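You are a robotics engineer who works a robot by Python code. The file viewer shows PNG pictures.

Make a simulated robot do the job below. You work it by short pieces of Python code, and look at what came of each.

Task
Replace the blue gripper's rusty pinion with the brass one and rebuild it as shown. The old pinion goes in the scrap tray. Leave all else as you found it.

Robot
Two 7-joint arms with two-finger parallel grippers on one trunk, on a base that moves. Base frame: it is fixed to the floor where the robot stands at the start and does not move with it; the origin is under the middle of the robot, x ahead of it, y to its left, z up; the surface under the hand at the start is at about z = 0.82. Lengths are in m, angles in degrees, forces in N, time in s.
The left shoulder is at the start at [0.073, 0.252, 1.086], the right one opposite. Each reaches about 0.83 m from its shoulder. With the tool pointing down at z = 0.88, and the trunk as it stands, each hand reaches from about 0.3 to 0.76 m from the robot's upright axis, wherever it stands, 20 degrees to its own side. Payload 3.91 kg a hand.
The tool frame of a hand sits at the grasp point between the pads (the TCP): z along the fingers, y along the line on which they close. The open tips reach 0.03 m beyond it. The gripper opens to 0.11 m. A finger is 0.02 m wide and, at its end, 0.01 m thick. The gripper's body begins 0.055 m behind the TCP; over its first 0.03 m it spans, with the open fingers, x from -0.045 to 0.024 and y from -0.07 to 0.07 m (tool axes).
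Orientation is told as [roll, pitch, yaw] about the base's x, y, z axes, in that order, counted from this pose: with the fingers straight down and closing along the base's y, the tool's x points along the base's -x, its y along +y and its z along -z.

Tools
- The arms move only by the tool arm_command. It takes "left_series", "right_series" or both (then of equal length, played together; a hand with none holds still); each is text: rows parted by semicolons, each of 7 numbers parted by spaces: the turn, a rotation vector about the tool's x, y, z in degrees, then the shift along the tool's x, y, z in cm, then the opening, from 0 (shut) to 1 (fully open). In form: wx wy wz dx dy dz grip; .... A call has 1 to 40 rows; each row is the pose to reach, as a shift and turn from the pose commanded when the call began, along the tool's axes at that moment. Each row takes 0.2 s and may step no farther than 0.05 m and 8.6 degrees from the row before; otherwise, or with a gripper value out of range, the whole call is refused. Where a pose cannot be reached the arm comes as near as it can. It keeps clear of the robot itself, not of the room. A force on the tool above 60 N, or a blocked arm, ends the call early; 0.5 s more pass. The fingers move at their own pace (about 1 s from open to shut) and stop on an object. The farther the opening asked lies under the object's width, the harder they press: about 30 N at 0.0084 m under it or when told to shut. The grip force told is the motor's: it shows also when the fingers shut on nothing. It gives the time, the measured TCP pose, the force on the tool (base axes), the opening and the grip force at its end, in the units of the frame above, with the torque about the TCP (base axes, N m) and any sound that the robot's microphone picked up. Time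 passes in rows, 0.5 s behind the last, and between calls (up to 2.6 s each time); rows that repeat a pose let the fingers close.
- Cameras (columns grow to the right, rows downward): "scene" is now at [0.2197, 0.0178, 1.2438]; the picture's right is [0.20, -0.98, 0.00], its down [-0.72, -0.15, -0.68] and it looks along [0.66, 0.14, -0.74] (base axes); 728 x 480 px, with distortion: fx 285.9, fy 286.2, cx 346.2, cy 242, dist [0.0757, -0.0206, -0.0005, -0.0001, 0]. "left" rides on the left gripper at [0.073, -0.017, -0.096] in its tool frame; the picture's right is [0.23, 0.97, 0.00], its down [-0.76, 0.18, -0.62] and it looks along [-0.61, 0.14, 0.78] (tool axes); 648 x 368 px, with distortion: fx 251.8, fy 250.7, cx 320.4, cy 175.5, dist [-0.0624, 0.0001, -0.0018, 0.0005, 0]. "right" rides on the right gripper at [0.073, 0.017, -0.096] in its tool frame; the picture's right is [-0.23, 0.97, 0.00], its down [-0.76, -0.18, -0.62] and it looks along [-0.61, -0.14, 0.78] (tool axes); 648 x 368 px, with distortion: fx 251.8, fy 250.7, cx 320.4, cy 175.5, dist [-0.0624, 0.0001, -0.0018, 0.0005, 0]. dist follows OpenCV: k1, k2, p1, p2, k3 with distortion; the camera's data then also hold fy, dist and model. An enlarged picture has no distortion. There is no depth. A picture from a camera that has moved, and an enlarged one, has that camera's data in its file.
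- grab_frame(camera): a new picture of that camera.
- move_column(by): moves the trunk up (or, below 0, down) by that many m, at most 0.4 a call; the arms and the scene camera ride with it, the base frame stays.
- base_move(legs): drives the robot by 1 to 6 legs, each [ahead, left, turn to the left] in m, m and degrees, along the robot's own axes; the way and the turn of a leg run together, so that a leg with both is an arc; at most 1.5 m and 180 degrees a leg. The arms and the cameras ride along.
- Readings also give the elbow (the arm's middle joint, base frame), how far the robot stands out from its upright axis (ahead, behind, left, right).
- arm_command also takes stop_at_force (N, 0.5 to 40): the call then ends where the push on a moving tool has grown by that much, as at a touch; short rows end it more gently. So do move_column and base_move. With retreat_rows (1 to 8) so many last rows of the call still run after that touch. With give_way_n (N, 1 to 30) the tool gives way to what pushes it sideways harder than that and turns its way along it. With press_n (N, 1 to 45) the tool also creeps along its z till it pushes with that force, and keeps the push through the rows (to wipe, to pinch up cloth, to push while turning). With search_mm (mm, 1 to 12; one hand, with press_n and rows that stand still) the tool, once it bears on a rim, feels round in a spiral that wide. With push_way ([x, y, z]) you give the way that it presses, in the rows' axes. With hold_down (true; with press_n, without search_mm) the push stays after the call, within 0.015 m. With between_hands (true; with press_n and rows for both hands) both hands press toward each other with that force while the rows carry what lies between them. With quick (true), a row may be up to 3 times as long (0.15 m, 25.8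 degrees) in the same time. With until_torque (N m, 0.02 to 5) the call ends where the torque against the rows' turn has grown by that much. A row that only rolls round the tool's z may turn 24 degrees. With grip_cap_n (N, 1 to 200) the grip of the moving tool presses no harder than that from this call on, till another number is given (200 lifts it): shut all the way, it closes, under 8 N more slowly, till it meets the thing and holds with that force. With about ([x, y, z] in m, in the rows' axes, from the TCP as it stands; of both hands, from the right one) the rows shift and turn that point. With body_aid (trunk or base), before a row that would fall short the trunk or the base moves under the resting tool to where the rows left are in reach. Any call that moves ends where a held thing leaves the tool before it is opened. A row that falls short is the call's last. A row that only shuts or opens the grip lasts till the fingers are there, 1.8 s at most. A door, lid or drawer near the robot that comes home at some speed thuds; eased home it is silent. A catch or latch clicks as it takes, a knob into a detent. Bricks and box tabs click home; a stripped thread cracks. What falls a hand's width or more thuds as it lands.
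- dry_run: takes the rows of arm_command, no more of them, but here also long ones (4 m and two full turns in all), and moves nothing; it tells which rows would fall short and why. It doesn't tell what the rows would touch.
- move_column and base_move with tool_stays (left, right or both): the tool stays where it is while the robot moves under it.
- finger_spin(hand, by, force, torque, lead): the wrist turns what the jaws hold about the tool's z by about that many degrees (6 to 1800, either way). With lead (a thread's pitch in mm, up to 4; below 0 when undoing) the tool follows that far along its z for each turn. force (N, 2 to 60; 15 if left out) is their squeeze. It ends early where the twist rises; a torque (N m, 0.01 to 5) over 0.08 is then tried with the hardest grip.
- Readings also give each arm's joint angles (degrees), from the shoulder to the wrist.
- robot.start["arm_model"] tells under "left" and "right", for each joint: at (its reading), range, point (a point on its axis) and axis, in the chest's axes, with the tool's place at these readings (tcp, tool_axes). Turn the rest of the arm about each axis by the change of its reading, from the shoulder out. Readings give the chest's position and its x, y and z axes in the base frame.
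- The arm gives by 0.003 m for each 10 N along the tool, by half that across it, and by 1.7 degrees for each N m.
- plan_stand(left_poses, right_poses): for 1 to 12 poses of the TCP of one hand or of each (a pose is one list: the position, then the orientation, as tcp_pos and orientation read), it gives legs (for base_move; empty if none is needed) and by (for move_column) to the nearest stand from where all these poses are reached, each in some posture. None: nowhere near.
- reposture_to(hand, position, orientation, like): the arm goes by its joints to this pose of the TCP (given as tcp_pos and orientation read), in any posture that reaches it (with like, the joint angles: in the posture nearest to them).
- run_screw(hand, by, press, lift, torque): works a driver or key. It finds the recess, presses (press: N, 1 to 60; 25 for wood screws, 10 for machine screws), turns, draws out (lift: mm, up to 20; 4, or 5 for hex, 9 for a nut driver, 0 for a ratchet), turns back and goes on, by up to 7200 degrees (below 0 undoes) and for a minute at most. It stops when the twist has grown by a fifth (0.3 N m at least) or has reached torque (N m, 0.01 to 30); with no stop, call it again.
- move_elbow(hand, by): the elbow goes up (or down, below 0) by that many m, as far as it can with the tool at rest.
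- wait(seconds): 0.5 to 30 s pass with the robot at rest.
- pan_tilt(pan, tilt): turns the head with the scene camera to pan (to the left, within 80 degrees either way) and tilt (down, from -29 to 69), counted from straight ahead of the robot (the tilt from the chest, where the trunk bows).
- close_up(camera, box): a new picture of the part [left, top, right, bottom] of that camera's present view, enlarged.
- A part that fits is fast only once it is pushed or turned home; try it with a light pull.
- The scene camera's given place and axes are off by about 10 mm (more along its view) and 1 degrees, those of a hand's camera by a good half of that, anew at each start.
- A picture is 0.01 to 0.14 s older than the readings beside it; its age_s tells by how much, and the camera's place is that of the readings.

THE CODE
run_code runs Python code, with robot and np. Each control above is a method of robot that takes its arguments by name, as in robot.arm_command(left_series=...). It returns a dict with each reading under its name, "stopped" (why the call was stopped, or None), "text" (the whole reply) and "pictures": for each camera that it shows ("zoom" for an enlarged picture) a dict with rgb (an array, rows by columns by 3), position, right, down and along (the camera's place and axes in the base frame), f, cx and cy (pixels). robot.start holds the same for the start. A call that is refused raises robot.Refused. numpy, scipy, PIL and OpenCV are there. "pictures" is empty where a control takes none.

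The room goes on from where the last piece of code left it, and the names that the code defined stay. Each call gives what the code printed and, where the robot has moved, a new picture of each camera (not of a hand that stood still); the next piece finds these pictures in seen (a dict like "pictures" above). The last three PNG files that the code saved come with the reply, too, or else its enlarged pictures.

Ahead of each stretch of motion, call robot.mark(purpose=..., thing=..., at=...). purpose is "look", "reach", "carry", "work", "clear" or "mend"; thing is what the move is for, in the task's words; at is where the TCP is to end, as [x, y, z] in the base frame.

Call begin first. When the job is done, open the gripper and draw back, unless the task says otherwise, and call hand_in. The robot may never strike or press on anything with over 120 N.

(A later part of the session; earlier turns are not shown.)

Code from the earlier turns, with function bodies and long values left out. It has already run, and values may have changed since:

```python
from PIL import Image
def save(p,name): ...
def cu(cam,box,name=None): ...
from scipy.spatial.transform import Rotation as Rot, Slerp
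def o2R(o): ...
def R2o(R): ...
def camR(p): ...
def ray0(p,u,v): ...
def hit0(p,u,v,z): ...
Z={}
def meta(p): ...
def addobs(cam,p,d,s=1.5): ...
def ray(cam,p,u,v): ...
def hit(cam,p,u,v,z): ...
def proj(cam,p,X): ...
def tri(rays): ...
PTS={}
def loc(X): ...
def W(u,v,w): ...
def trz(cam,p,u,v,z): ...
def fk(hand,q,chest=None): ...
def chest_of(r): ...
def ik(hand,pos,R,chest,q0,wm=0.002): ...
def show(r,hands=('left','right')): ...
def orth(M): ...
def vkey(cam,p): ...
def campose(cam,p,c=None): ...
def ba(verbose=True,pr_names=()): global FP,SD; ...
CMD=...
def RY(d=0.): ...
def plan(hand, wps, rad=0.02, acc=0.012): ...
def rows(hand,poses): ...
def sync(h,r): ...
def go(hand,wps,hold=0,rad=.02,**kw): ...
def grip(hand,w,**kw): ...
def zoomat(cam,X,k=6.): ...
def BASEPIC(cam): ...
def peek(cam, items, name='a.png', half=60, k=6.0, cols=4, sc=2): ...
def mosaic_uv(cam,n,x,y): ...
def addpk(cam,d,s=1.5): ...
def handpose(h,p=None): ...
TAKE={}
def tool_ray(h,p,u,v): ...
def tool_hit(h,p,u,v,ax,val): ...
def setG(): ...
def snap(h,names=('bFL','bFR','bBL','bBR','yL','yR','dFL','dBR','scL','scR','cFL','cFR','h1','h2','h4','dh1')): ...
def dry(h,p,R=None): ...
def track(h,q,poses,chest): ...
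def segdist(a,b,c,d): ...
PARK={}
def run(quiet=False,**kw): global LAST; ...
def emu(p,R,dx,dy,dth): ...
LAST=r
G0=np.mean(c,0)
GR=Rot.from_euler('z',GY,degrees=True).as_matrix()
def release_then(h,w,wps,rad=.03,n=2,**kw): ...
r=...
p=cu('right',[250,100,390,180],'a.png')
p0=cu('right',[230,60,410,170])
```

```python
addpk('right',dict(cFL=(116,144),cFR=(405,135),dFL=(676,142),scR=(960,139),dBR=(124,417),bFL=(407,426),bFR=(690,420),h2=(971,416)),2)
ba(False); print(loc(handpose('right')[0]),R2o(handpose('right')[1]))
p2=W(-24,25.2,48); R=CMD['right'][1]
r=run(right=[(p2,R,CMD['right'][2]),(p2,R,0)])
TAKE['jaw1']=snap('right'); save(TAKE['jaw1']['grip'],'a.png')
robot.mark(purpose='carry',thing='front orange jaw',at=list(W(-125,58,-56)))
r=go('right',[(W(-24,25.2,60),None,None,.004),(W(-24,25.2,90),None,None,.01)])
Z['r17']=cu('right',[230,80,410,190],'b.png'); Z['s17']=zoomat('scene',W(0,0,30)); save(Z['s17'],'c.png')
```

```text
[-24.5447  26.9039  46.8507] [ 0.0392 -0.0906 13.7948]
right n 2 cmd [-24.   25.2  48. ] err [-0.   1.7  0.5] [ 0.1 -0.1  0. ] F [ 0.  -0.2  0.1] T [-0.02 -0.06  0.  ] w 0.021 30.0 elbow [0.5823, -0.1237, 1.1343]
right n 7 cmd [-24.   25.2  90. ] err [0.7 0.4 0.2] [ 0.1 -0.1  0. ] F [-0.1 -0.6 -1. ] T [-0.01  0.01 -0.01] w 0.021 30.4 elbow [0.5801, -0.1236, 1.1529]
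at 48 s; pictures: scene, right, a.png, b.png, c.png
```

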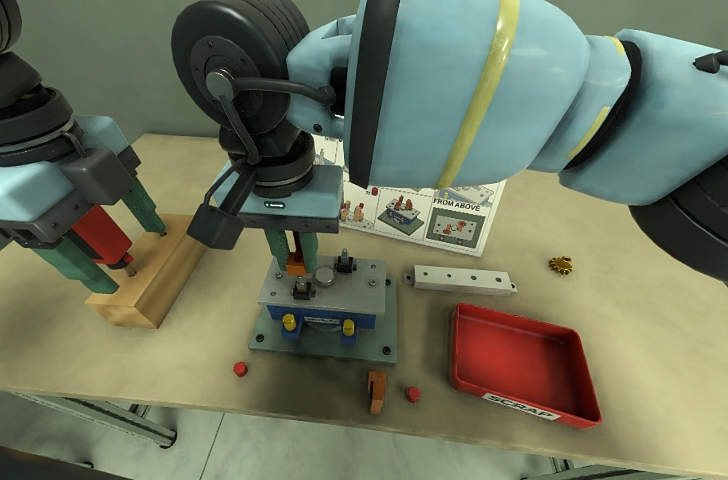

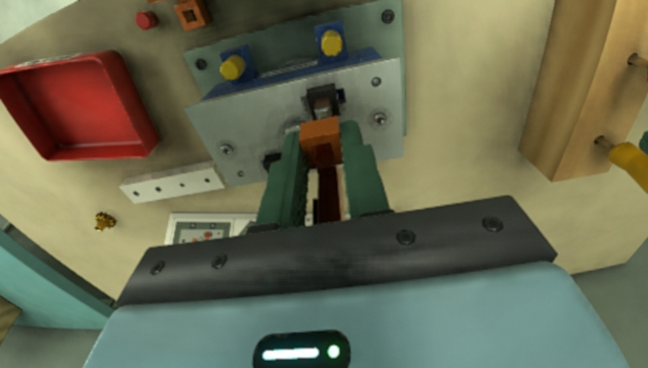

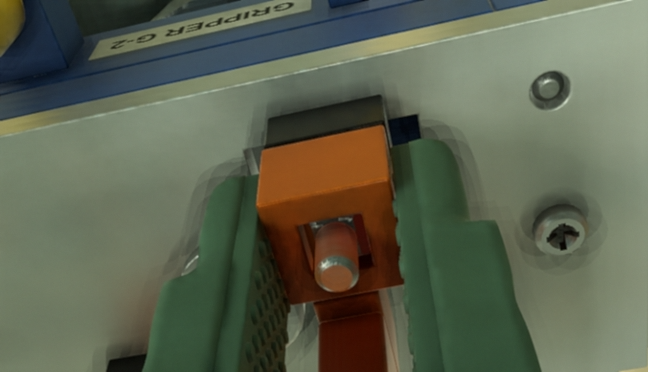

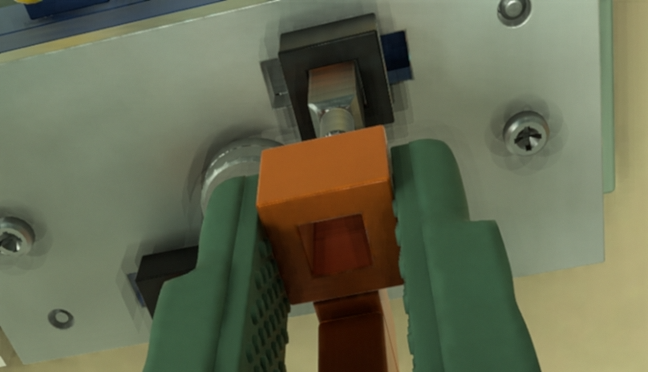

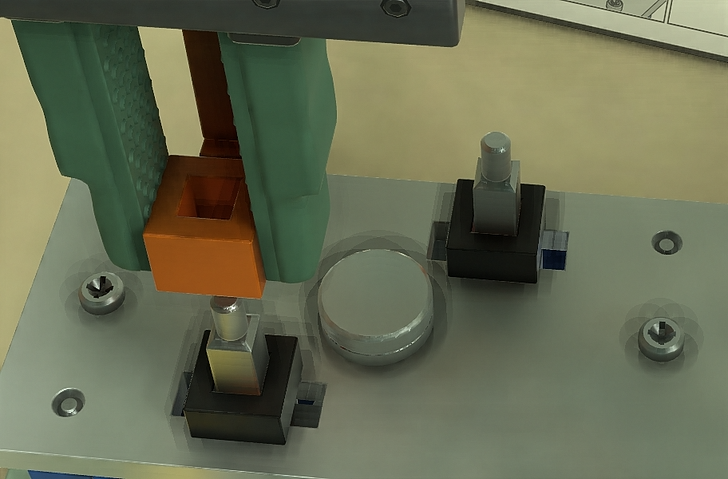

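```python
r=go('right',[(W(-125,58,80),None,None,.03),(W(-125,58,-50),None,None,.025)],rad=.04)
r=go('right',[(W(-125,58,-61),None,None,.002)],stop_at_force=2.0)
PARK['jaw1']=snap('right',()); save(PARK['jaw1']['grip'],'a.png')
if r['stopped'] and loc(CMD['right'][0])[2]<-54.5:
    robot.mark(purpose='reach',thing='front black block',at=list(W(-26.5,25.2,35.7)))
    r=release_then('right',.032,[(W(-125,58,45),None,None,.03),(W(-70,38,92),None,.032,.03),(W(-26.5,25.2,85),None,None,.02),(W(-26.5,25.2,35.7),None,None,.012)],rad=.02)
    cu('right',[230,80,410,190],'b.png'); save(zoomat('scene',W(-25,26,5)),'c.png')
```

```text
right n 11 cmd [-125.   58.  -50.] err [-0.3 -0.9  0. ] [0.1 0.  0. ] F [-0.2 -0.3 -0.7] T [ 0.01 -0.01 -0.01] w 0.021 30.2 elbow [0.5706, -0.09, 1.0922]
right n 6 cmd [-125.    58.   -55.8] err [0.6 1.  0.2] [ 0.1 -0.1  0.1] F [-0.6  0.4  0.7] T [-0.02 -0.04  0.01] w 0.021 30.0 elbow [0.5704, -0.0933, 1.0907]
  >> ["stopped in row 5 (right hand): the force on the tool changed by as much as was asked; the commanded pose now lies on the row's line, as far along as the tool got"]
right n 16 cmd [-26.5  25.2  35.7] err [-0.9  0.3 -0.4] [ 0.1 -0.1  0. ] F [-0.3 -0.2  0.6] T [ 0.04  0.   -0.01] w 0.0321 0.0 elbow [0.5844, -0.1241, 1.1231]
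at 56 s; pictures: scene, right, a.png, b.png, c.png
```

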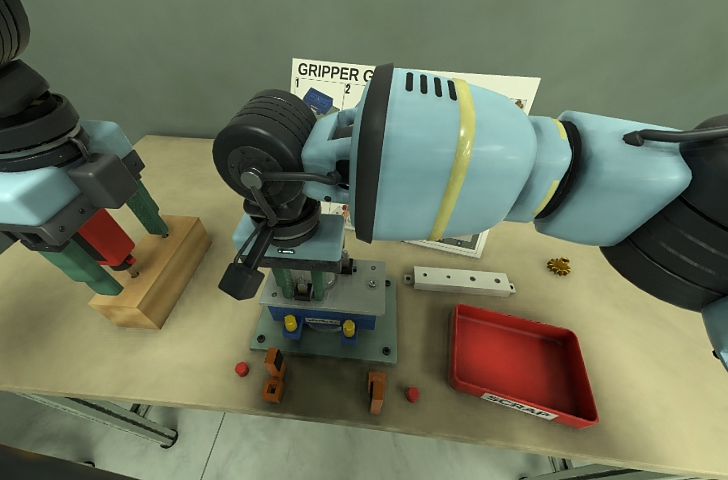

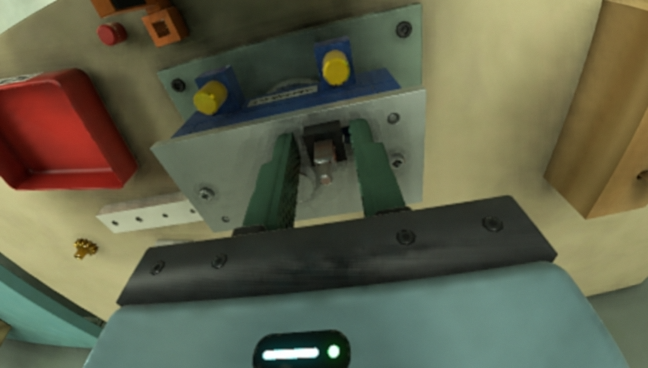

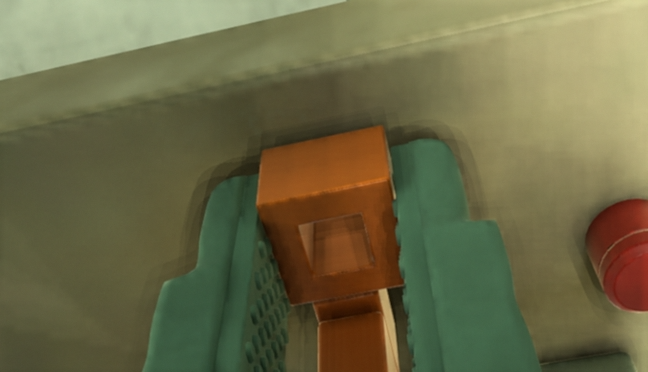

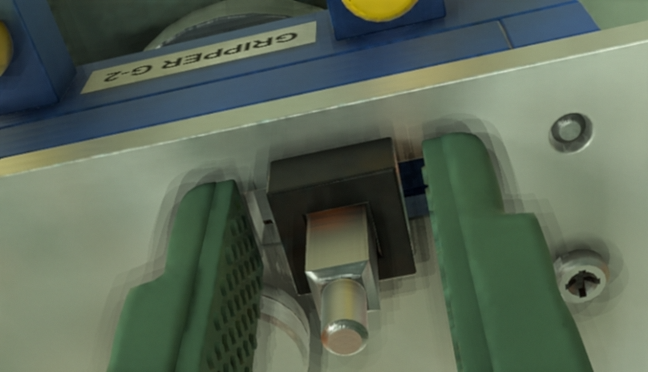

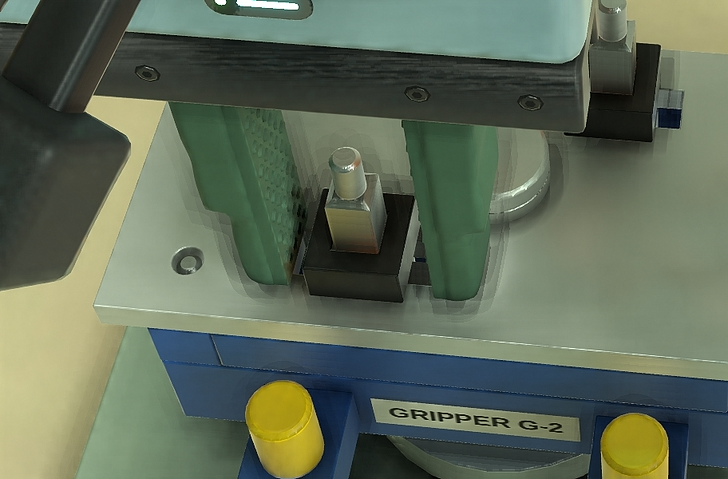

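```python
r=grip('right',0.)
TAKE['blk1']=snap('right'); save(TAKE['blk1']['grip'],'a.png')
robot.mark(purpose='carry',thing='front black block',at=list(W(-127,10,-56)))
r=go('right',[(W(-26.5,25.2,48),None,None,.004),(W(-26.5,25.2,88),None,None,.01)])
Z['r18']=cu('right',[230,80,410,190],'b.png')
if r['stopped'] is None and r['right_grip_width']>.019 and abs(r['right_wrist_force'][2])<3:
    r=go('right',[(W(-127,10,80),None,None,.03),(W(-127,10,-50),None,None,.025)],rad=.04)
    r=go('right',[(W(-127,10,-61),None,None,.002)],stop_at_force=2.0)
    PARK['blk1']=snap('right',()); save(PARK['blk1']['grip'],'c.png')
```

```text
right n 1 cmd [-26.5  25.2  35.7] err [-0.9  0.3 -0.4] [ 0.1 -0.1  0. ] F [ 0.2 -0.6 -0.2] T [-0.02  0.01 -0.03] w 0.0207 29.6 elbow [0.5844, -0.1241, 1.1231]
right n 8 cmd [-26.5  25.2  88. ] err [ 0.6 -0.3  0.9] [ 0.  -0.1  0.1] F [-0.3  0.5  0.3] T [ 0.01  0.01 -0.01] w 0.0207 30.3 elbow [0.5808, -0.1222, 1.1519]
right n 11 cmd [-127.   10.  -50.] err [ 0.5 -0.1  0.9] [ 0.1 -0.1  0.1] F [-0.2 -0.7 -0.1] T [ 0.01 -0.    0.01] w 0.0207 29.8 elbow [0.5895, -0.1358, 1.0833]
right n 6 cmd [-127.    10.   -57.7] err [-0.8  2.2  0.3] [ 0.1 -0.1  0.1] F [0.6 0.2 1. ] T [-0.01  0.    0.03] w 0.0207 30.1 elbow [0.5881, -0.1362, 1.0793]
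  >> ["stopped in row 6 (right hand): the force on the tool changed by as much as was asked; the commanded pose now lies on the row's line, as far along as the tool got"]
at 63 s; pictures: scene, right, a.png, b.png, c.png
```

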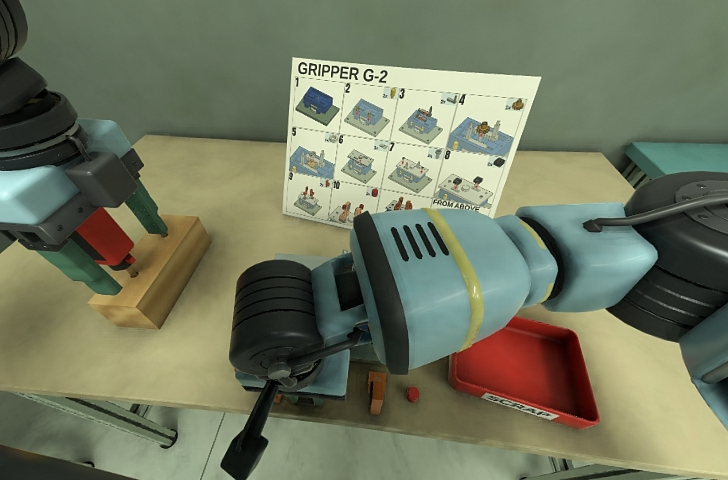

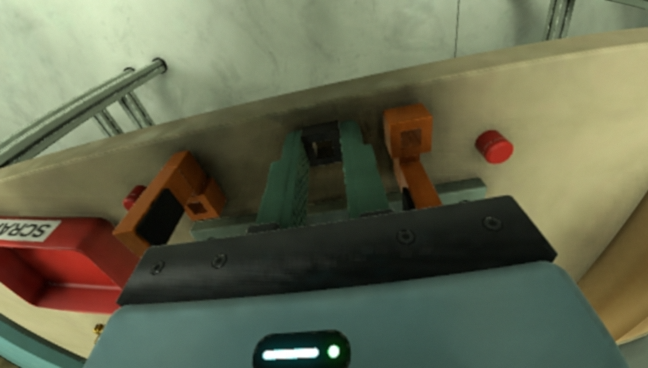

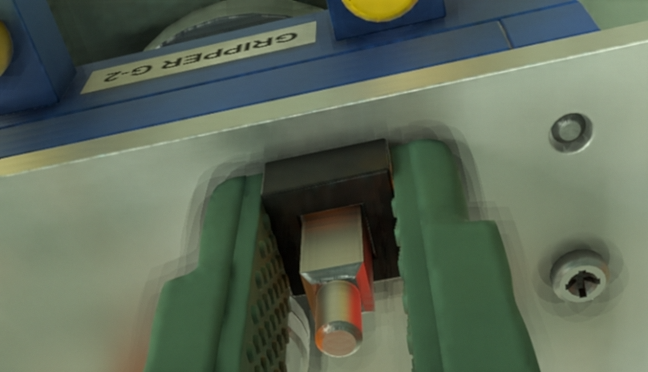

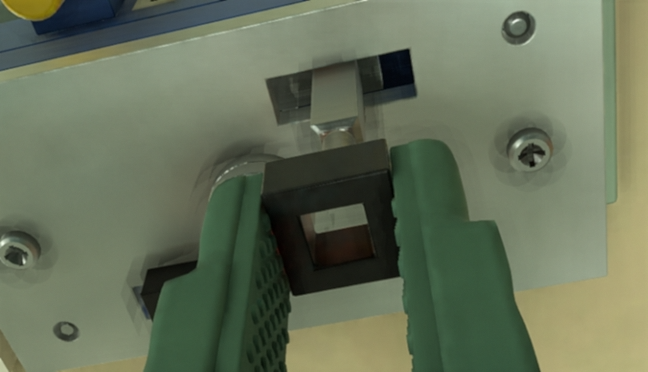

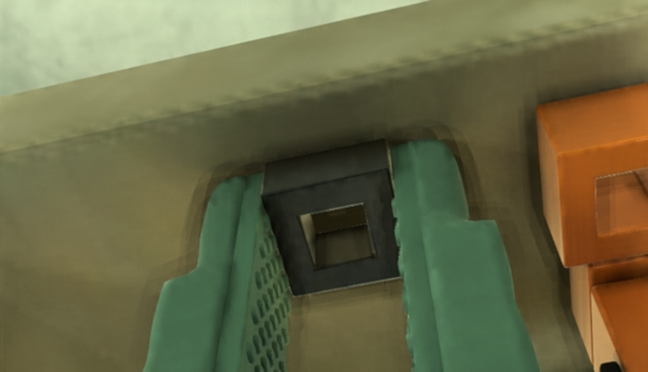

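```python
robot.mark(purpose='reach',thing='back black block',at=list(W(28,-26.7,35.7)))
r=release_then('right',.031,[(W(-127,10,60),None,None,.03),(W(-60,-10,95),None,.032,.035),(W(28,-26.7,92),None,None,.03),(W(28,-26.7,35.7),None,None,.012)],rad=.02)
Z['r19']=cu('right',[230,80,410,190],'a.png'); save(zoomat('scene',W(25,-26,5)),'b.png')
```

```text
right n 18 cmd [ 28.  -26.7  35.7] err [ 0.9  1.7 -0.1] [ 0.2 -0.   0. ] F [-0.4 -0.   0.5] T [ 0.04 -0.02  0.03] w 0.0323 0.0 elbow [0.5962, -0.164, 1.119]
at 67 s; pictures: scene, right, a.png, b.png
```

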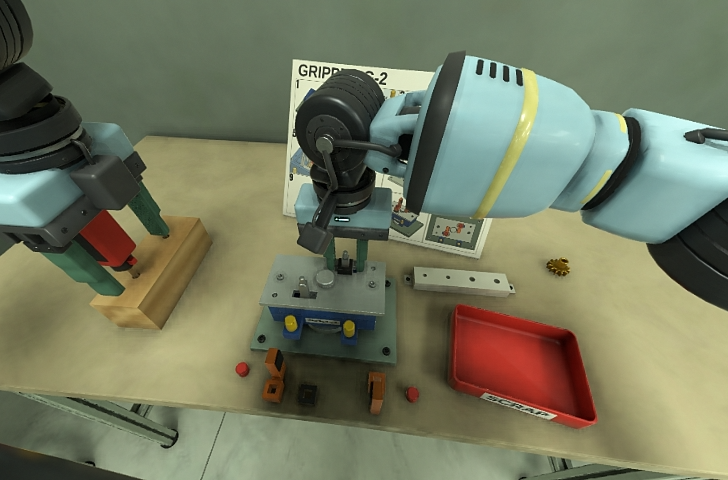

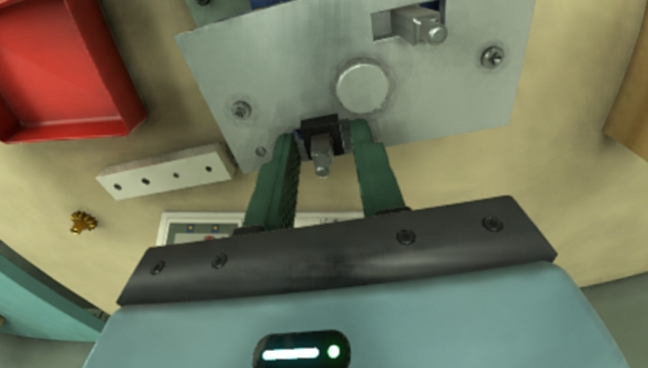

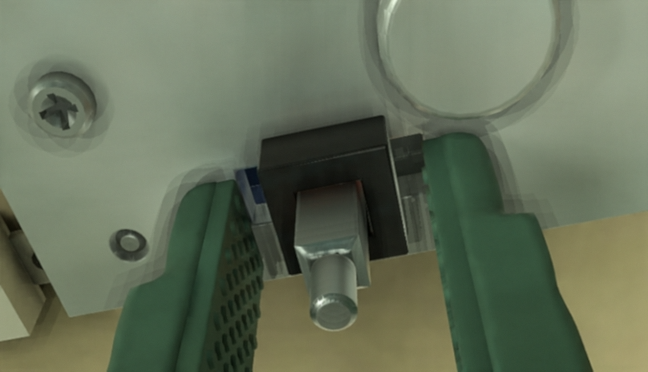

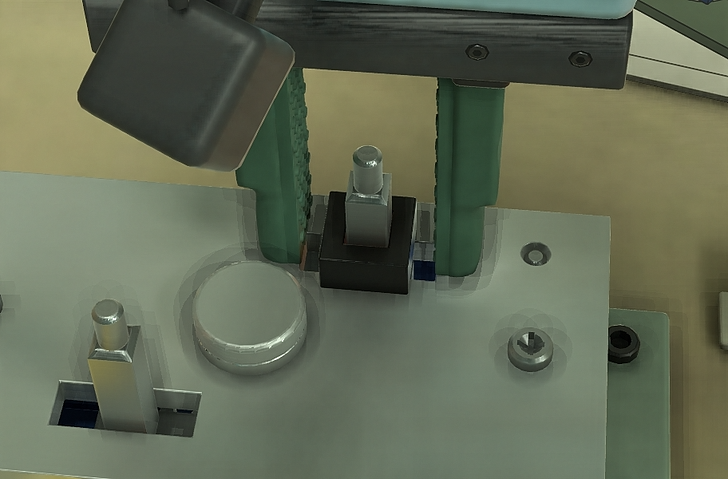

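```python
r=grip('right',0.)
TAKE['blk2']=snap('right'); save(TAKE['blk2']['grip'],'a.png')
robot.mark(purpose='carry',thing='back black block',at=list(W(-103,-36,-56)))
r=go('right',[(W(28,-26.7,48),None,None,.004),(W(28,-26.7,88),None,None,.01)])
Z['r20']=cu('right',[230,80,410,190],'b.png')
if r['stopped'] is None and r['right_grip_width']>.019 and abs(r['right_wrist_force'][2])<3:
    r=go('right',[(W(-103,-36,85),None,None,.035),(W(-103,-36,-50),None,None,.025)],rad=.035)
    r=go('right',[(W(-103,-36,-61),None,None,.002)],stop_at_force=2.0)
    PARK['blk2']=snap('right',()); save(PARK['blk2']['grip'],'c.png')
```

```text
right n 1 cmd [ 28.  -26.7  35.7] err [ 1.   1.5 -0.2] [ 0.2 -0.   0. ] F [0.2 0.7 0.4] T [-0.03  0.03 -0.01] w 0.0208 30.0 elbow [0.5962, -0.164, 1.119]
right n 8 cmd [ 28.  -26.7  88. ] err [ 1.4  2.  -0.9] [ 0.2 -0.   0. ] F [-0.1  0.1 -0.9] T [ 0.   -0.02  0.02] w 0.0208 30.4 elbow [0.5925, -0.158, 1.1475]
right n 12 cmd [-103.  -36.  -50.] err [ 0.5 -0.3 -1.4] [ 0.2 -0.   0. ] F [ 0.2 -0.   0.9] T [ 0.01 -0.01 -0.01] w 0.0208 29.4 elbow [0.6019, -0.1862, 1.0747]
right n 6 cmd [-103.   -36.   -58.2] err [-0.5 -0.5  0.3] [ 0.2 -0.   0. ] F [-1.   0.1  0.9] T [-0.02  0.   -0.01] w 0.0208 29.9 elbow [0.6005, -0.1848, 1.0744]
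  >> ["stopped in row 6 (right hand): the force on the tool changed by as much as was asked; the commanded pose now lies on the row's line, as far along as the tool got"]
at 74 s; pictures: scene, right, a.png, b.png, c.png
```

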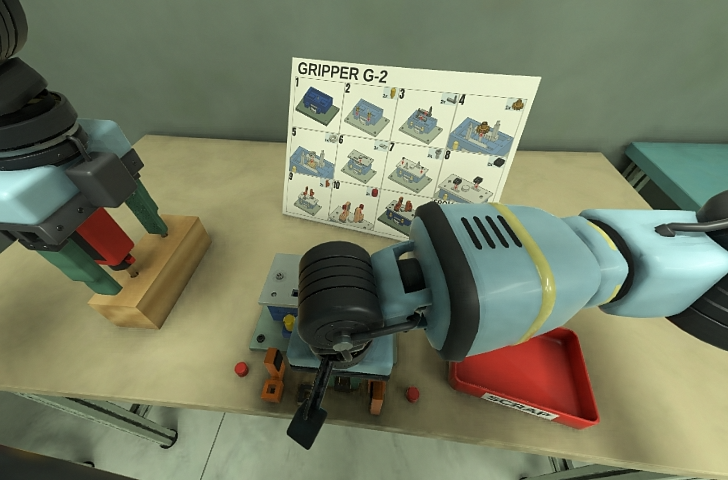

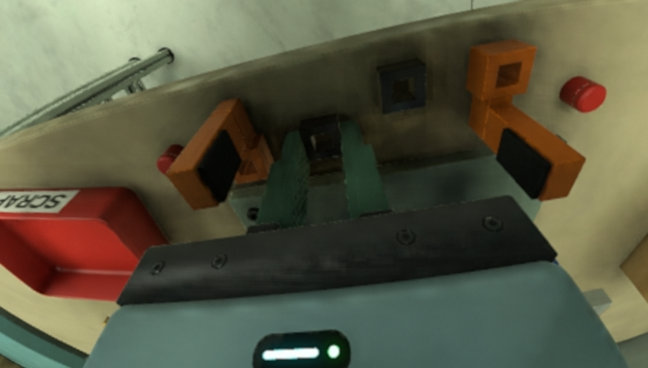

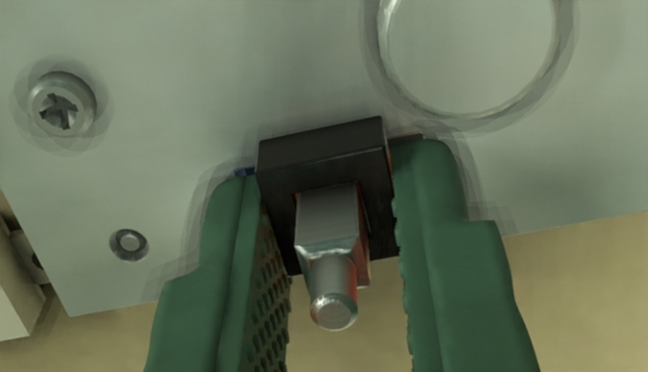

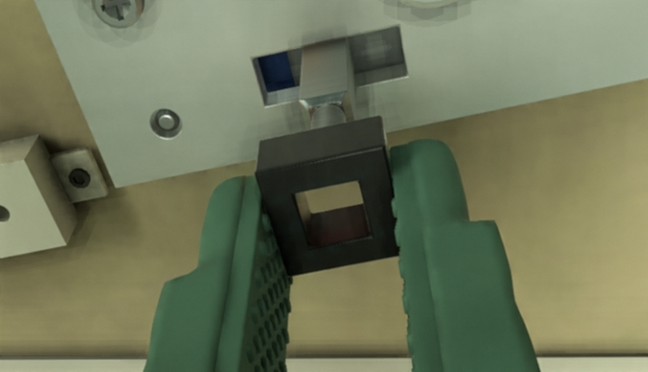

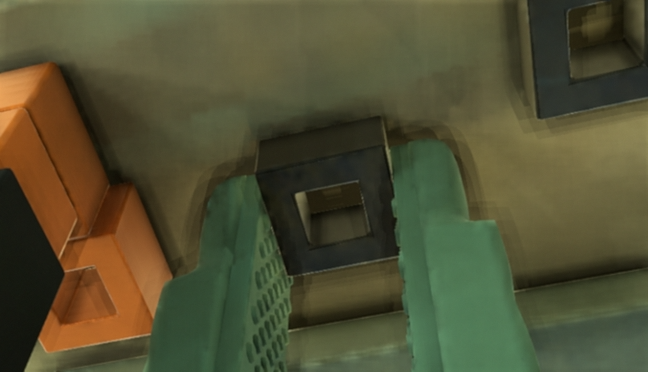

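```python
UA,VA,WA=GR[:,0],GR[:,1],GR[:,2]
def rot(ax,deg): return Rot.from_rotvec(np.array(ax)*np.radians(deg)).as_matrix()
RSB=rot(UA,75)@RY(-90)
print(RSB.T@GR)
sv=CMD['right'][2]
wps=[(W(-103,-36,50),None,None,.03),(W(-80,-150,100),rot(UA,15)@RY(-25),.06,.035),(W(-40,-330,110),RSB,.085,.035)]
ps=plan('right',wps,.03); print(len(ps))
print(robot.dry_run(right_series=rows('right',ps))['text'])
o=track('right',LAST['right_joint angles'],ps,chest_of(LAST)); print(o[-1][0].round(0),o[-1][1][3],o[-1][1][5])
for n in ['pTL','pTR','pBL','pBR','dh1','dh2']: print(n,loc(PTS[n]).round(1))
# driver outline from the first scene close-up
def hit_u(cam,p,x,y,uu):
    o,d=ray(cam,p,x,y); t=(uu/1000-(o-G0)@UA)/(d@UA); return loc(o+t*d).round(1)
def hit_v(cam,p,x,y,vv):
    o,d=ray(cam,p,x,y); t=(vv/1000-(o-G0)@VA)/(d@VA); return loc(o+t*d).round(1)
print('top FL',hit_u('scene',Z['s3'],82,112,-19),'bot FL',hit_u('scene',Z['s3'],275,350,-20),'bot FR',hit_u('scene',Z['s3'],366,347,-19))
print('left cam: top FL',hit_u('left',Z['l3'],473,263,-19),'bot FL',hit_u('left',Z['l3'],332,91,-20),'bot FR',hit_u('left',Z['l3'],243,92,-19))
print('bar red',[hit_u('scene',Z['s4'],x,y,-5) for x,y in [(362,259),(337,229),(394,258),(369,229)]],'green',hit_u('scene',Z['s4'],128,268,-5))
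```

```text
[[-0.      0.2588  0.9659]
 [ 1.      0.      0.    ]
 [ 0.      0.9659 -0.2588]]
21
every row is in reach
[ 94.  74. -63. 110. -25.  64. -78.] [ 0.4253 -0.5294  1.0511] [ 0.6718 -0.3443  1.0676]
pTL [-20.  315.3 101.4]
pTR [-20.3 288.5 102.1]
pBL [-21.4 313.7  38.3]
pBR [-21.2 287.5  38.2]
dh1 [ -1.  299.3 -23.8]
dh2 [ 84.4 299.4 -23.8]
top FL [-19.  318.9 130.1] bot FL [-20.  316.5  27.4] bot FR [-19.  282.2  26.5]
left cam: top FL [-19.  319.6 130.6] bot FL [-20.  317.9  27.7] bot FR [-19.  281.8  26.1]
bar red [array([ -5. , 284.2,  11.5]), array([ -5. , 285. ,  19.3]), array([ -5. , 278. ,  11.5]), array([ -5., 279.,  19.])] green [ -5.  329.8  11.4]
at 74 s; pictures: scene
```

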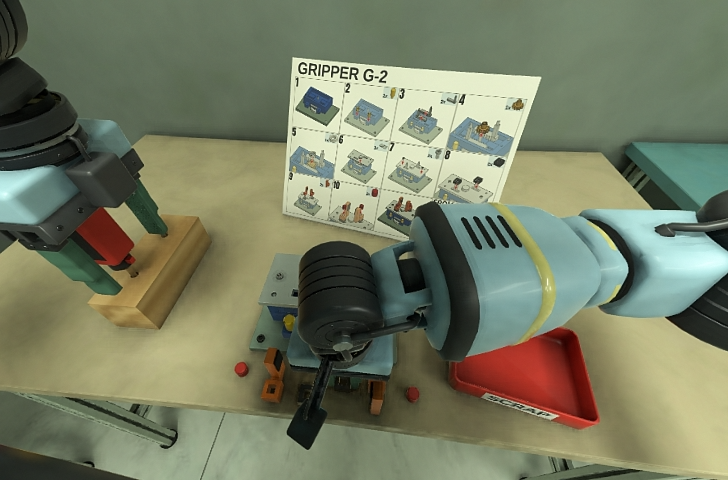

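```python
robot.mark(purpose='reach',thing='electric driver',at=list(W(-.5,301,88)))
p,R,g=CMD['right']; CMD['right'][2]=.031/.11
pr=[(p,R,.031/.11)]*2+plan('right',wps,.03)
pl=plan('left',[(W(-1,235,92),RY(-90),.068,.012),(W(-.5,301,88),None,None,.012)],.03)
pl=[tuple(CMD['left'])]*6+pl
r=run(left=pl,right=pr)
cu('left',[170,0,490,200],'a.png'); save(zoomat('right',W(0,300,50),4),'b.png'); save(zoomat('scene',W(0,300,50),3),'c.png')
```

```text
left n 23 cmd [ -0.5 301.   88. ] err [ 0.  -0.2  0. ] [-0.2  0.3 -0.4] F [-0.3  0.2 -0.4] T [-0.01 -0.03 -0.02] w 0.0682 0.1 elbow [0.253, 0.5926, 1.1051]
right n 23 cmd [ -40. -330.  110.] err [-0.2 -0.6  0.5] [-0.1 -0.1  0.3] F [-0.3 -0.3 -0.4] T [0.   0.02 0.02] w 0.0849 0.0 elbow [0.4275, -0.5319, 1.0461]
at 80 s; pictures: scene, right, left, a.png, b.png, c.png
```

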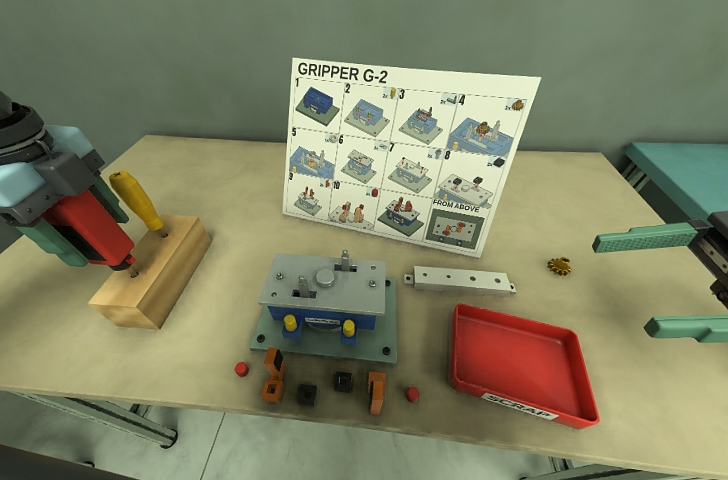

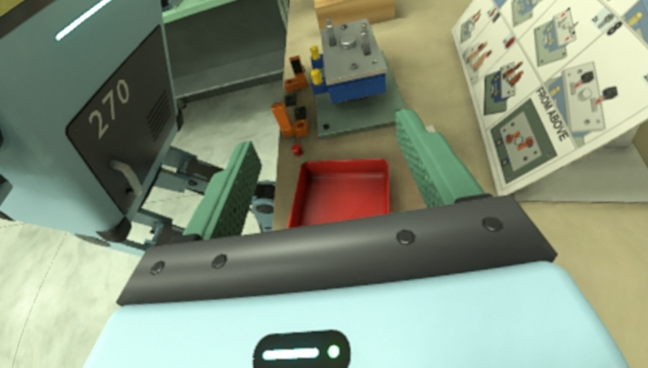

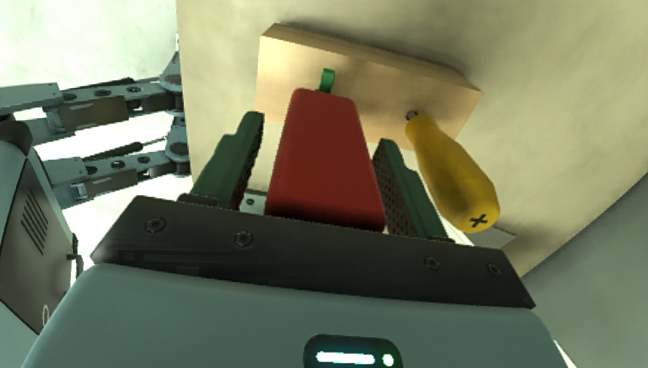

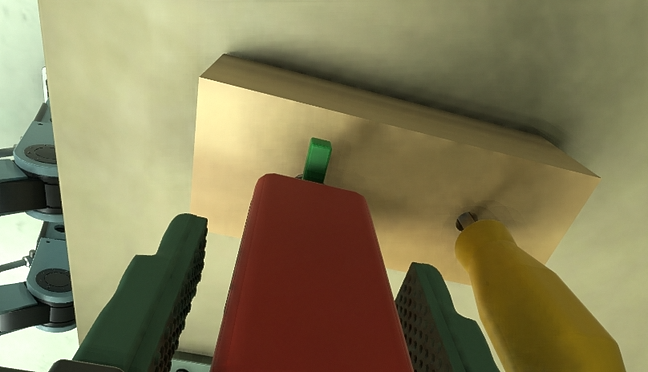

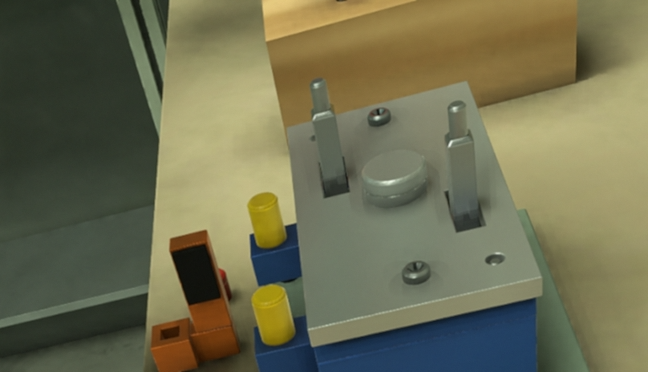

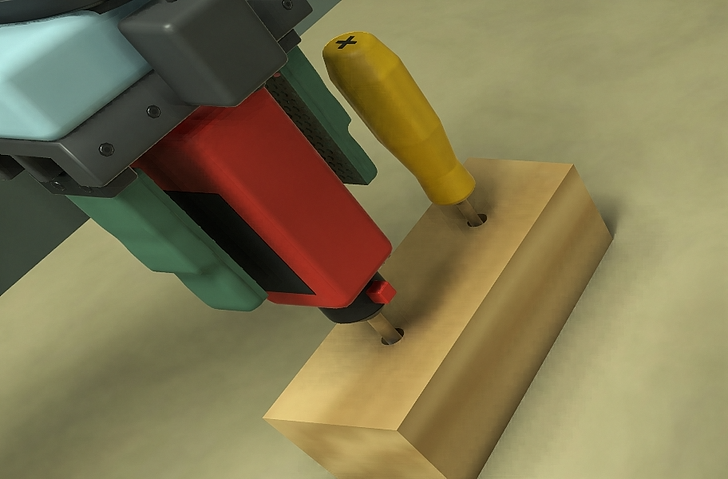

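```python
p=cu('left',[170,0,490,200])
for uv in [(256,176),(367,194)]: print(tool_hit('left',p,*uv,2,.060))
for uv in [(213,371),(412,371)]: print(tool_hit('left',p,*uv,0,.018))
for uv in [(312,138),(332,142)]: print(tool_hit('left',p,*uv,2,.0765))
r=grip('left',0.)
TAKE['drv']=snap('left',())
Z['l21']=cu('left',[250,40,400,130],'a.png'); save(zoomat('scene',W(0,300,20),5),'c.png')
```

```text
[ 15.2967 -22.5148  60.    ]
[18.0111 18.8796 60.    ]
[ 18.     -21.6983 -43.3554]
[ 18.      17.5058 -34.3139]
[28.3334 -4.5145 76.5   ]
[28.6536  3.2818 76.5   ]
left n 1 cmd [ -0.5 301.   88. ] err [-0.9 -1.6 -0.2] [-0.1  0.1 -0.4] F [-1.6 -0.   0.8] T [-0.04  0.17 -0.05] w 0.0422 29.7 elbow [0.2495, 0.5927, 1.1029]
at 81 s; pictures: scene, left, a.png, c.png
```

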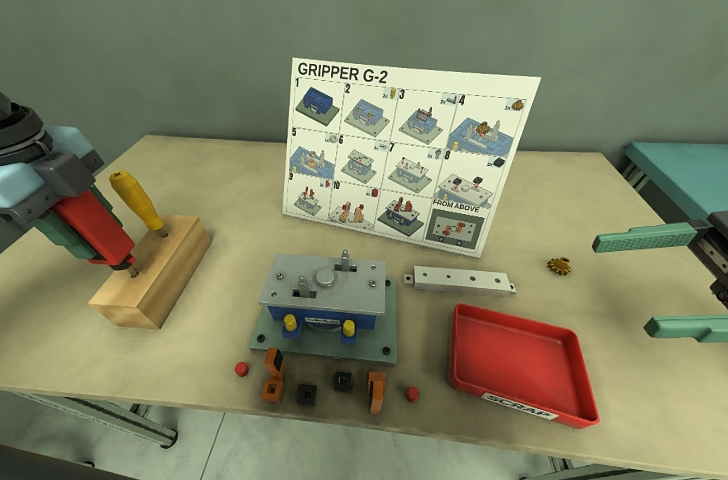

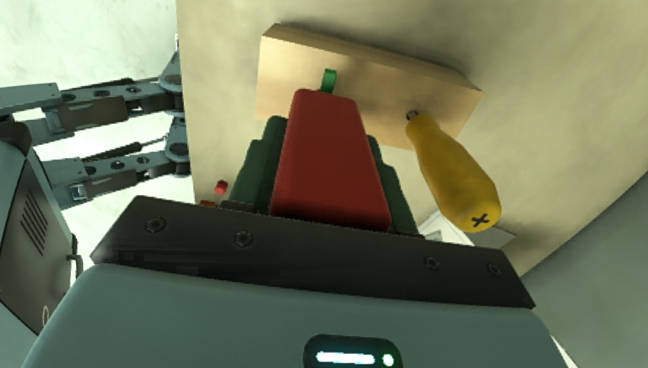

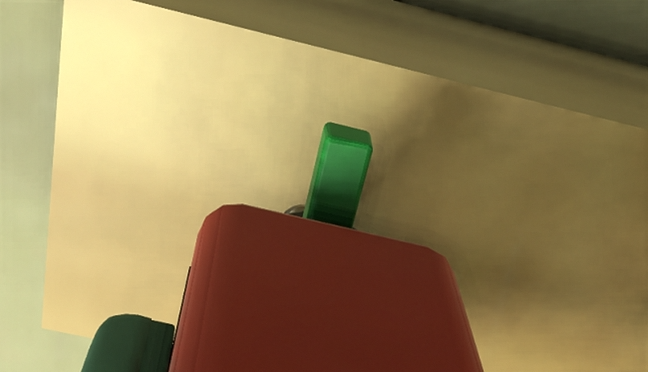

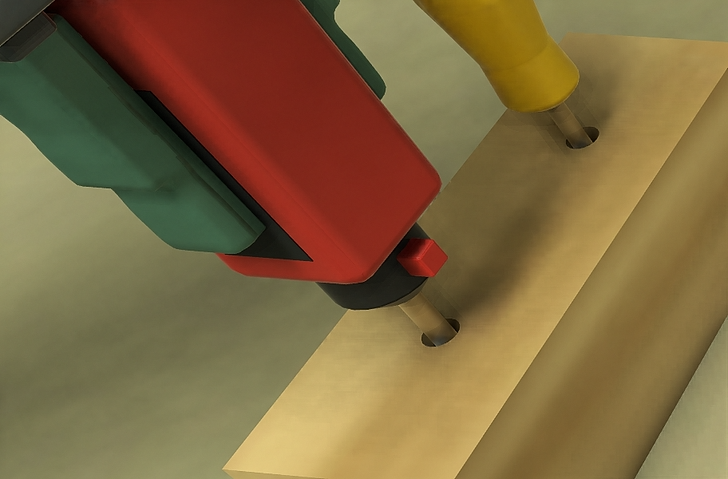

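```python
robot.mark(purpose='carry',thing='electric driver',at=list(W(-1.3,301,163)))
r=go('left',[(W(-1.3,301,96),None,None,.005),(W(-1.3,301,163),None,None,.015)])
print(r['left_joint angles'])
Z['s22']=zoomat('scene',W(0,300,20),4); save(Z['s22'],'a.png')
Z['l22']=cu('left',[250,40,400,130],'b.png')
```

```text
left n 7 cmd [ -1.3 301.  163. ] err [-1.2  0.9  0.1] [-0.1 -0.1 -0.2] F [-0.  -0.2 -3.6] T [ 0.05 -0.02 -0.05] w 0.0422 29.7 elbow [0.2649, 0.588, 1.1238]
[134.8, 73.8, -75.2, 112.2, 105.5, -114.4, -42.4]
at 82 s; pictures: scene, left, a.png, b.png
```

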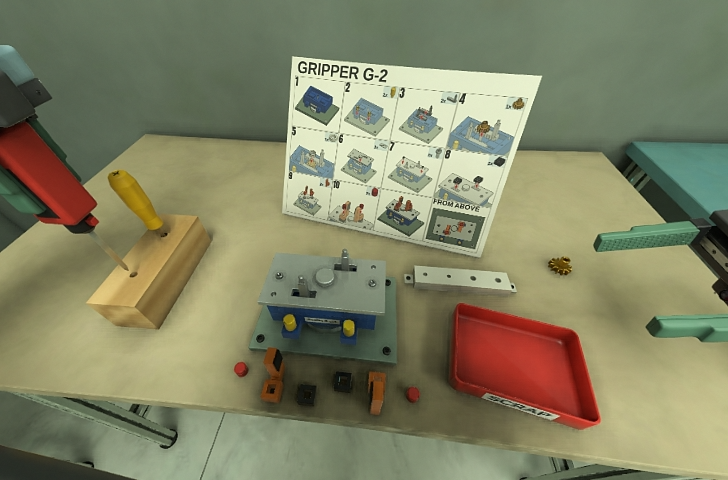

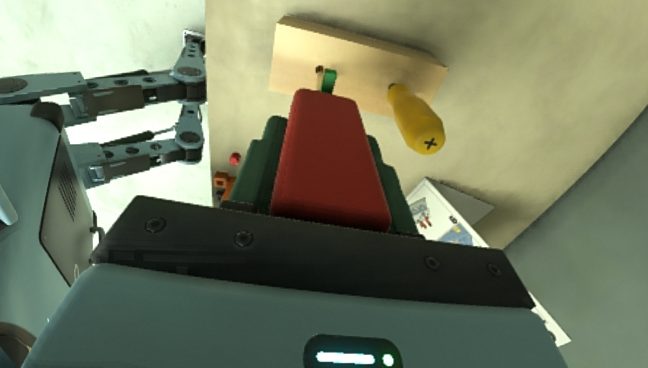

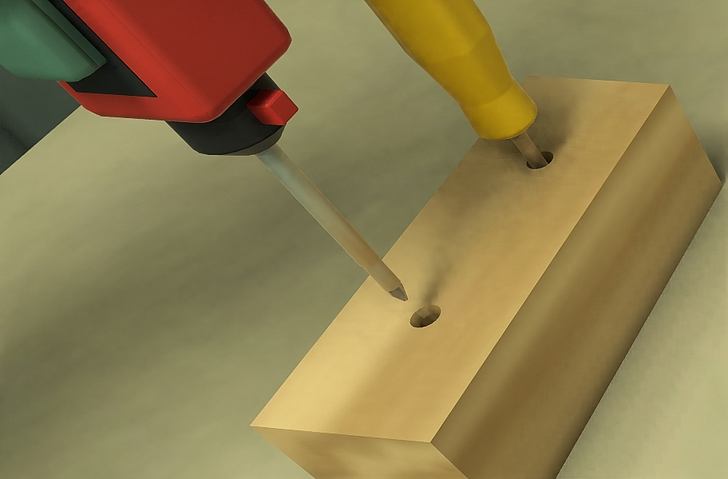

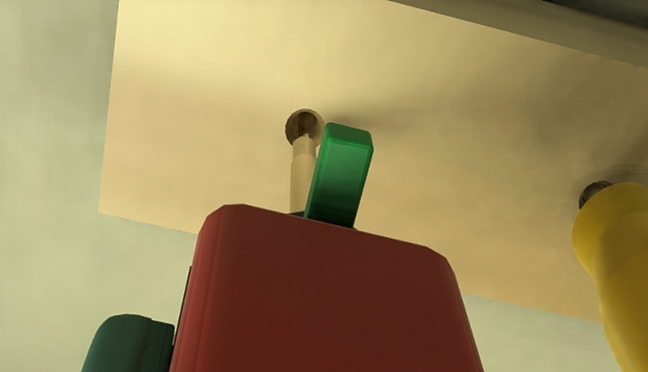

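```python
X=tri([ray('scene',Z['s22'],406,299),ray('left',Z['l22'],304,133)]); print(loc(X))
hp,hR=handpose('left'); print('tip in tool',hR.T@(X-hp)*1000, CMD['left'][1].T@(X-CMD['left'][0])*1000)
Z['l23']=cu('left',[295,55,345,85],'a.png')
for uv in [(304,133)]: print(tool_hit('left',Z['l22'],*uv,2,.177))
TIP=np.array([0,0,.177])
def tcp_for(X,R): return X-R@TIP
wps=[(tcp_for(W(0,200,20),RY(-45)),RY(-45),None,.03),(tcp_for(W(0,68,35),RY()),RY(),None,.03),(tcp_for(W(0,68,12),RY()),RY(),None,.01)]
ps=plan('left',wps); print(len(ps),robot.dry_run(left_series=rows('left',ps))['text'])
```

```text
[ -2.0284 299.4552 -11.4918]
tip in tool [ -1.5235  -0.1758 175.7882] [ -1.5448  -0.7284 174.4918]
[ -1.8316  -0.1512 177.    ]
16 every row is in reach
at 82 s; pictures: scene, a.png
```

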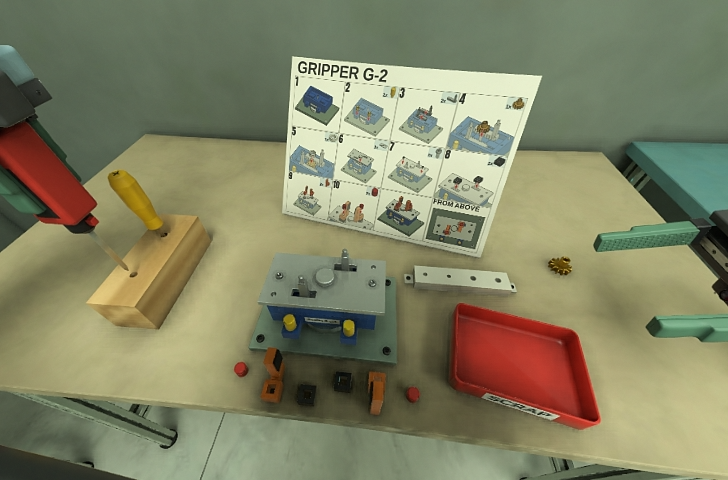

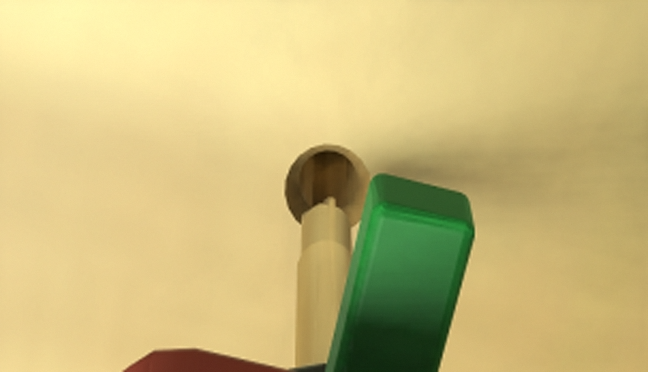

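```python
TIP=np.array([-.0013,-.0003,.1752])
tgt=tcp_for(W(0.2,67.7,11),RY())
robot.mark(purpose='carry',thing='electric driver',at=list(tgt))
wps=[(tcp_for(W(0,210,20),RY(-55)),RY(-55),None,.03),(tcp_for(W(0,68,35),RY()),RY(),None,.03),(tgt,RY(),None,.01)]
r=go('left',wps); print(r['left_joint angles'])
def tipviews(X,k=(6,6,6)):
    out={}
    for (cam,n),kk in zip([('scene','a.png'),('right','b.png'),('left','c.png')],k):
        out[cam]=zoomat(cam,X,kk); save(out[cam],n)
    return out
TV=tipviews(W(0,68,7),(10,10,10))
```

```text
left n 16 cmd [ -1.1  68.  186.2] err [-0.5  0.9 -1.2] [0.1 0.1 0. ] F [-0.1  1.2 -3.3] T [ 0.01 -0.    0.02] w 0.0422 29.7 elbow [0.4071, 0.4868, 1.2231]
[149.2, 40.2, -91.0, 109.3, 116.8, -99.1, 76.6]
at 86 s; pictures: scene, left, a.png, b.png, c.png
```

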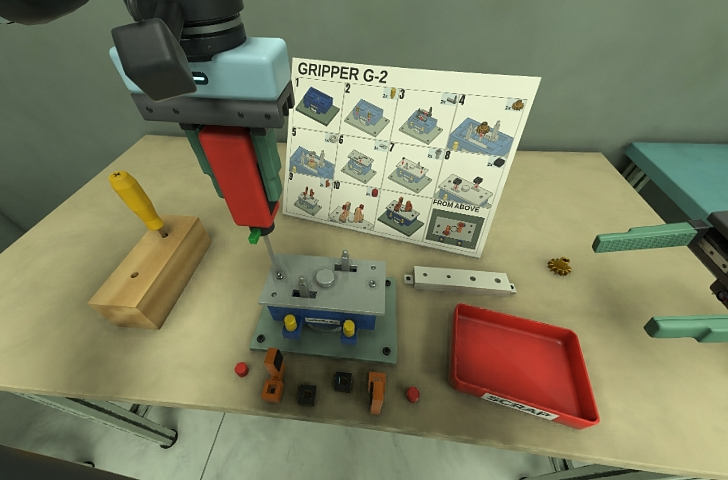

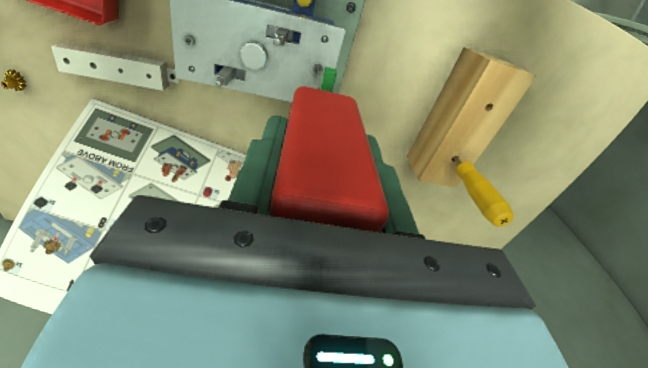

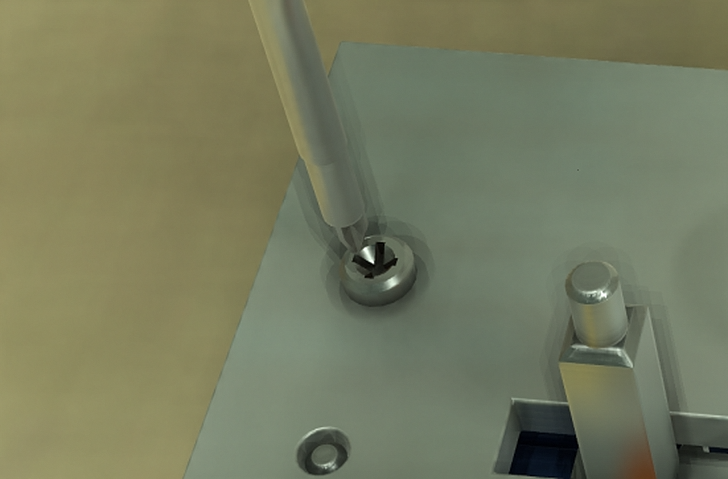

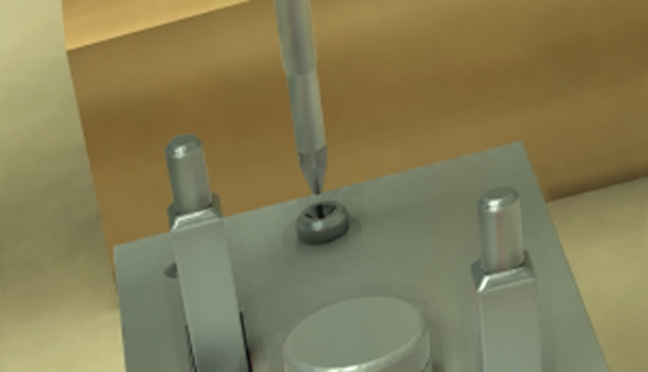

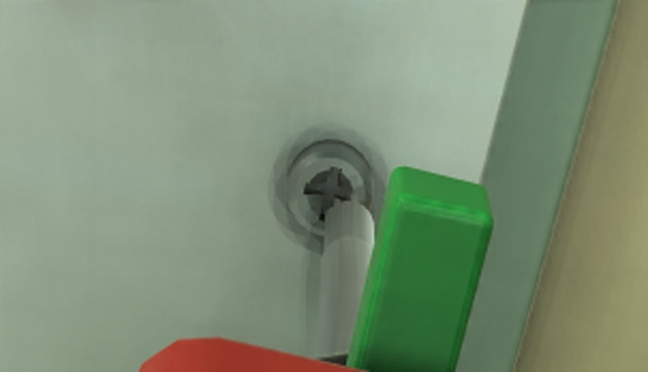

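```python
def reltri(TV,a,b,Xb):
    # position of a relative to the known point Xb seen at b, using pixel differences
    rays=[]
    for cam in a:
        u,v=proj(cam,TV[cam],Xb)+np.array(a[cam])-np.array(b[cam]); rays.append(ray(cam,TV[cam],u,v))
    X=tri(rays); print('miss',[round(np.linalg.norm(np.cross(X-o,d))*1000,2) for o,d in rays]); return X
X=reltri(TV,dict(scene=(358,253),right=(317,194),left=(347,198)),dict(scene=(375,260),right=(321,210),left=(328,192)),PTS['scL'])
print((X-PTS['scL'])@GR*1000, CMD['left'][1].T@(X-CMD['left'][0])*1000)
X=reltri(TV,dict(scene=(358,253),right=(317,194)),dict(scene=(375,260),right=(321,210)),PTS['scL'])
print((X-PTS['scL'])@GR*1000)
```

```text
miss [np.float64(0.2), np.float64(0.15), np.float64(0.13)]
[-0.3746  2.2034  2.1459] [ -0.8418   1.6104 180.9688]
miss [np.float64(0.15), np.float64(0.15)]
[-0.3939  2.0314  2.2383]
at 86 s; pictures: none, as the robot has not moved
```

```python
p=cu('left',[250,40,400,130])
Image.fromarray(np.vstack([Z['l22']['rgb'],p['rgb']]).astype(np.uint8)).save('a.png')
Image.fromarray(((np.asarray(Z['l22']['rgb']).astype(float)+p['rgb'])/2).astype(np.uint8)).save('b.png')
save(zoomat('scene',W(0,68,130),3.5),'c.png')
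```

```text
at 86 s; pictures: a.png, b.png, c.png
```

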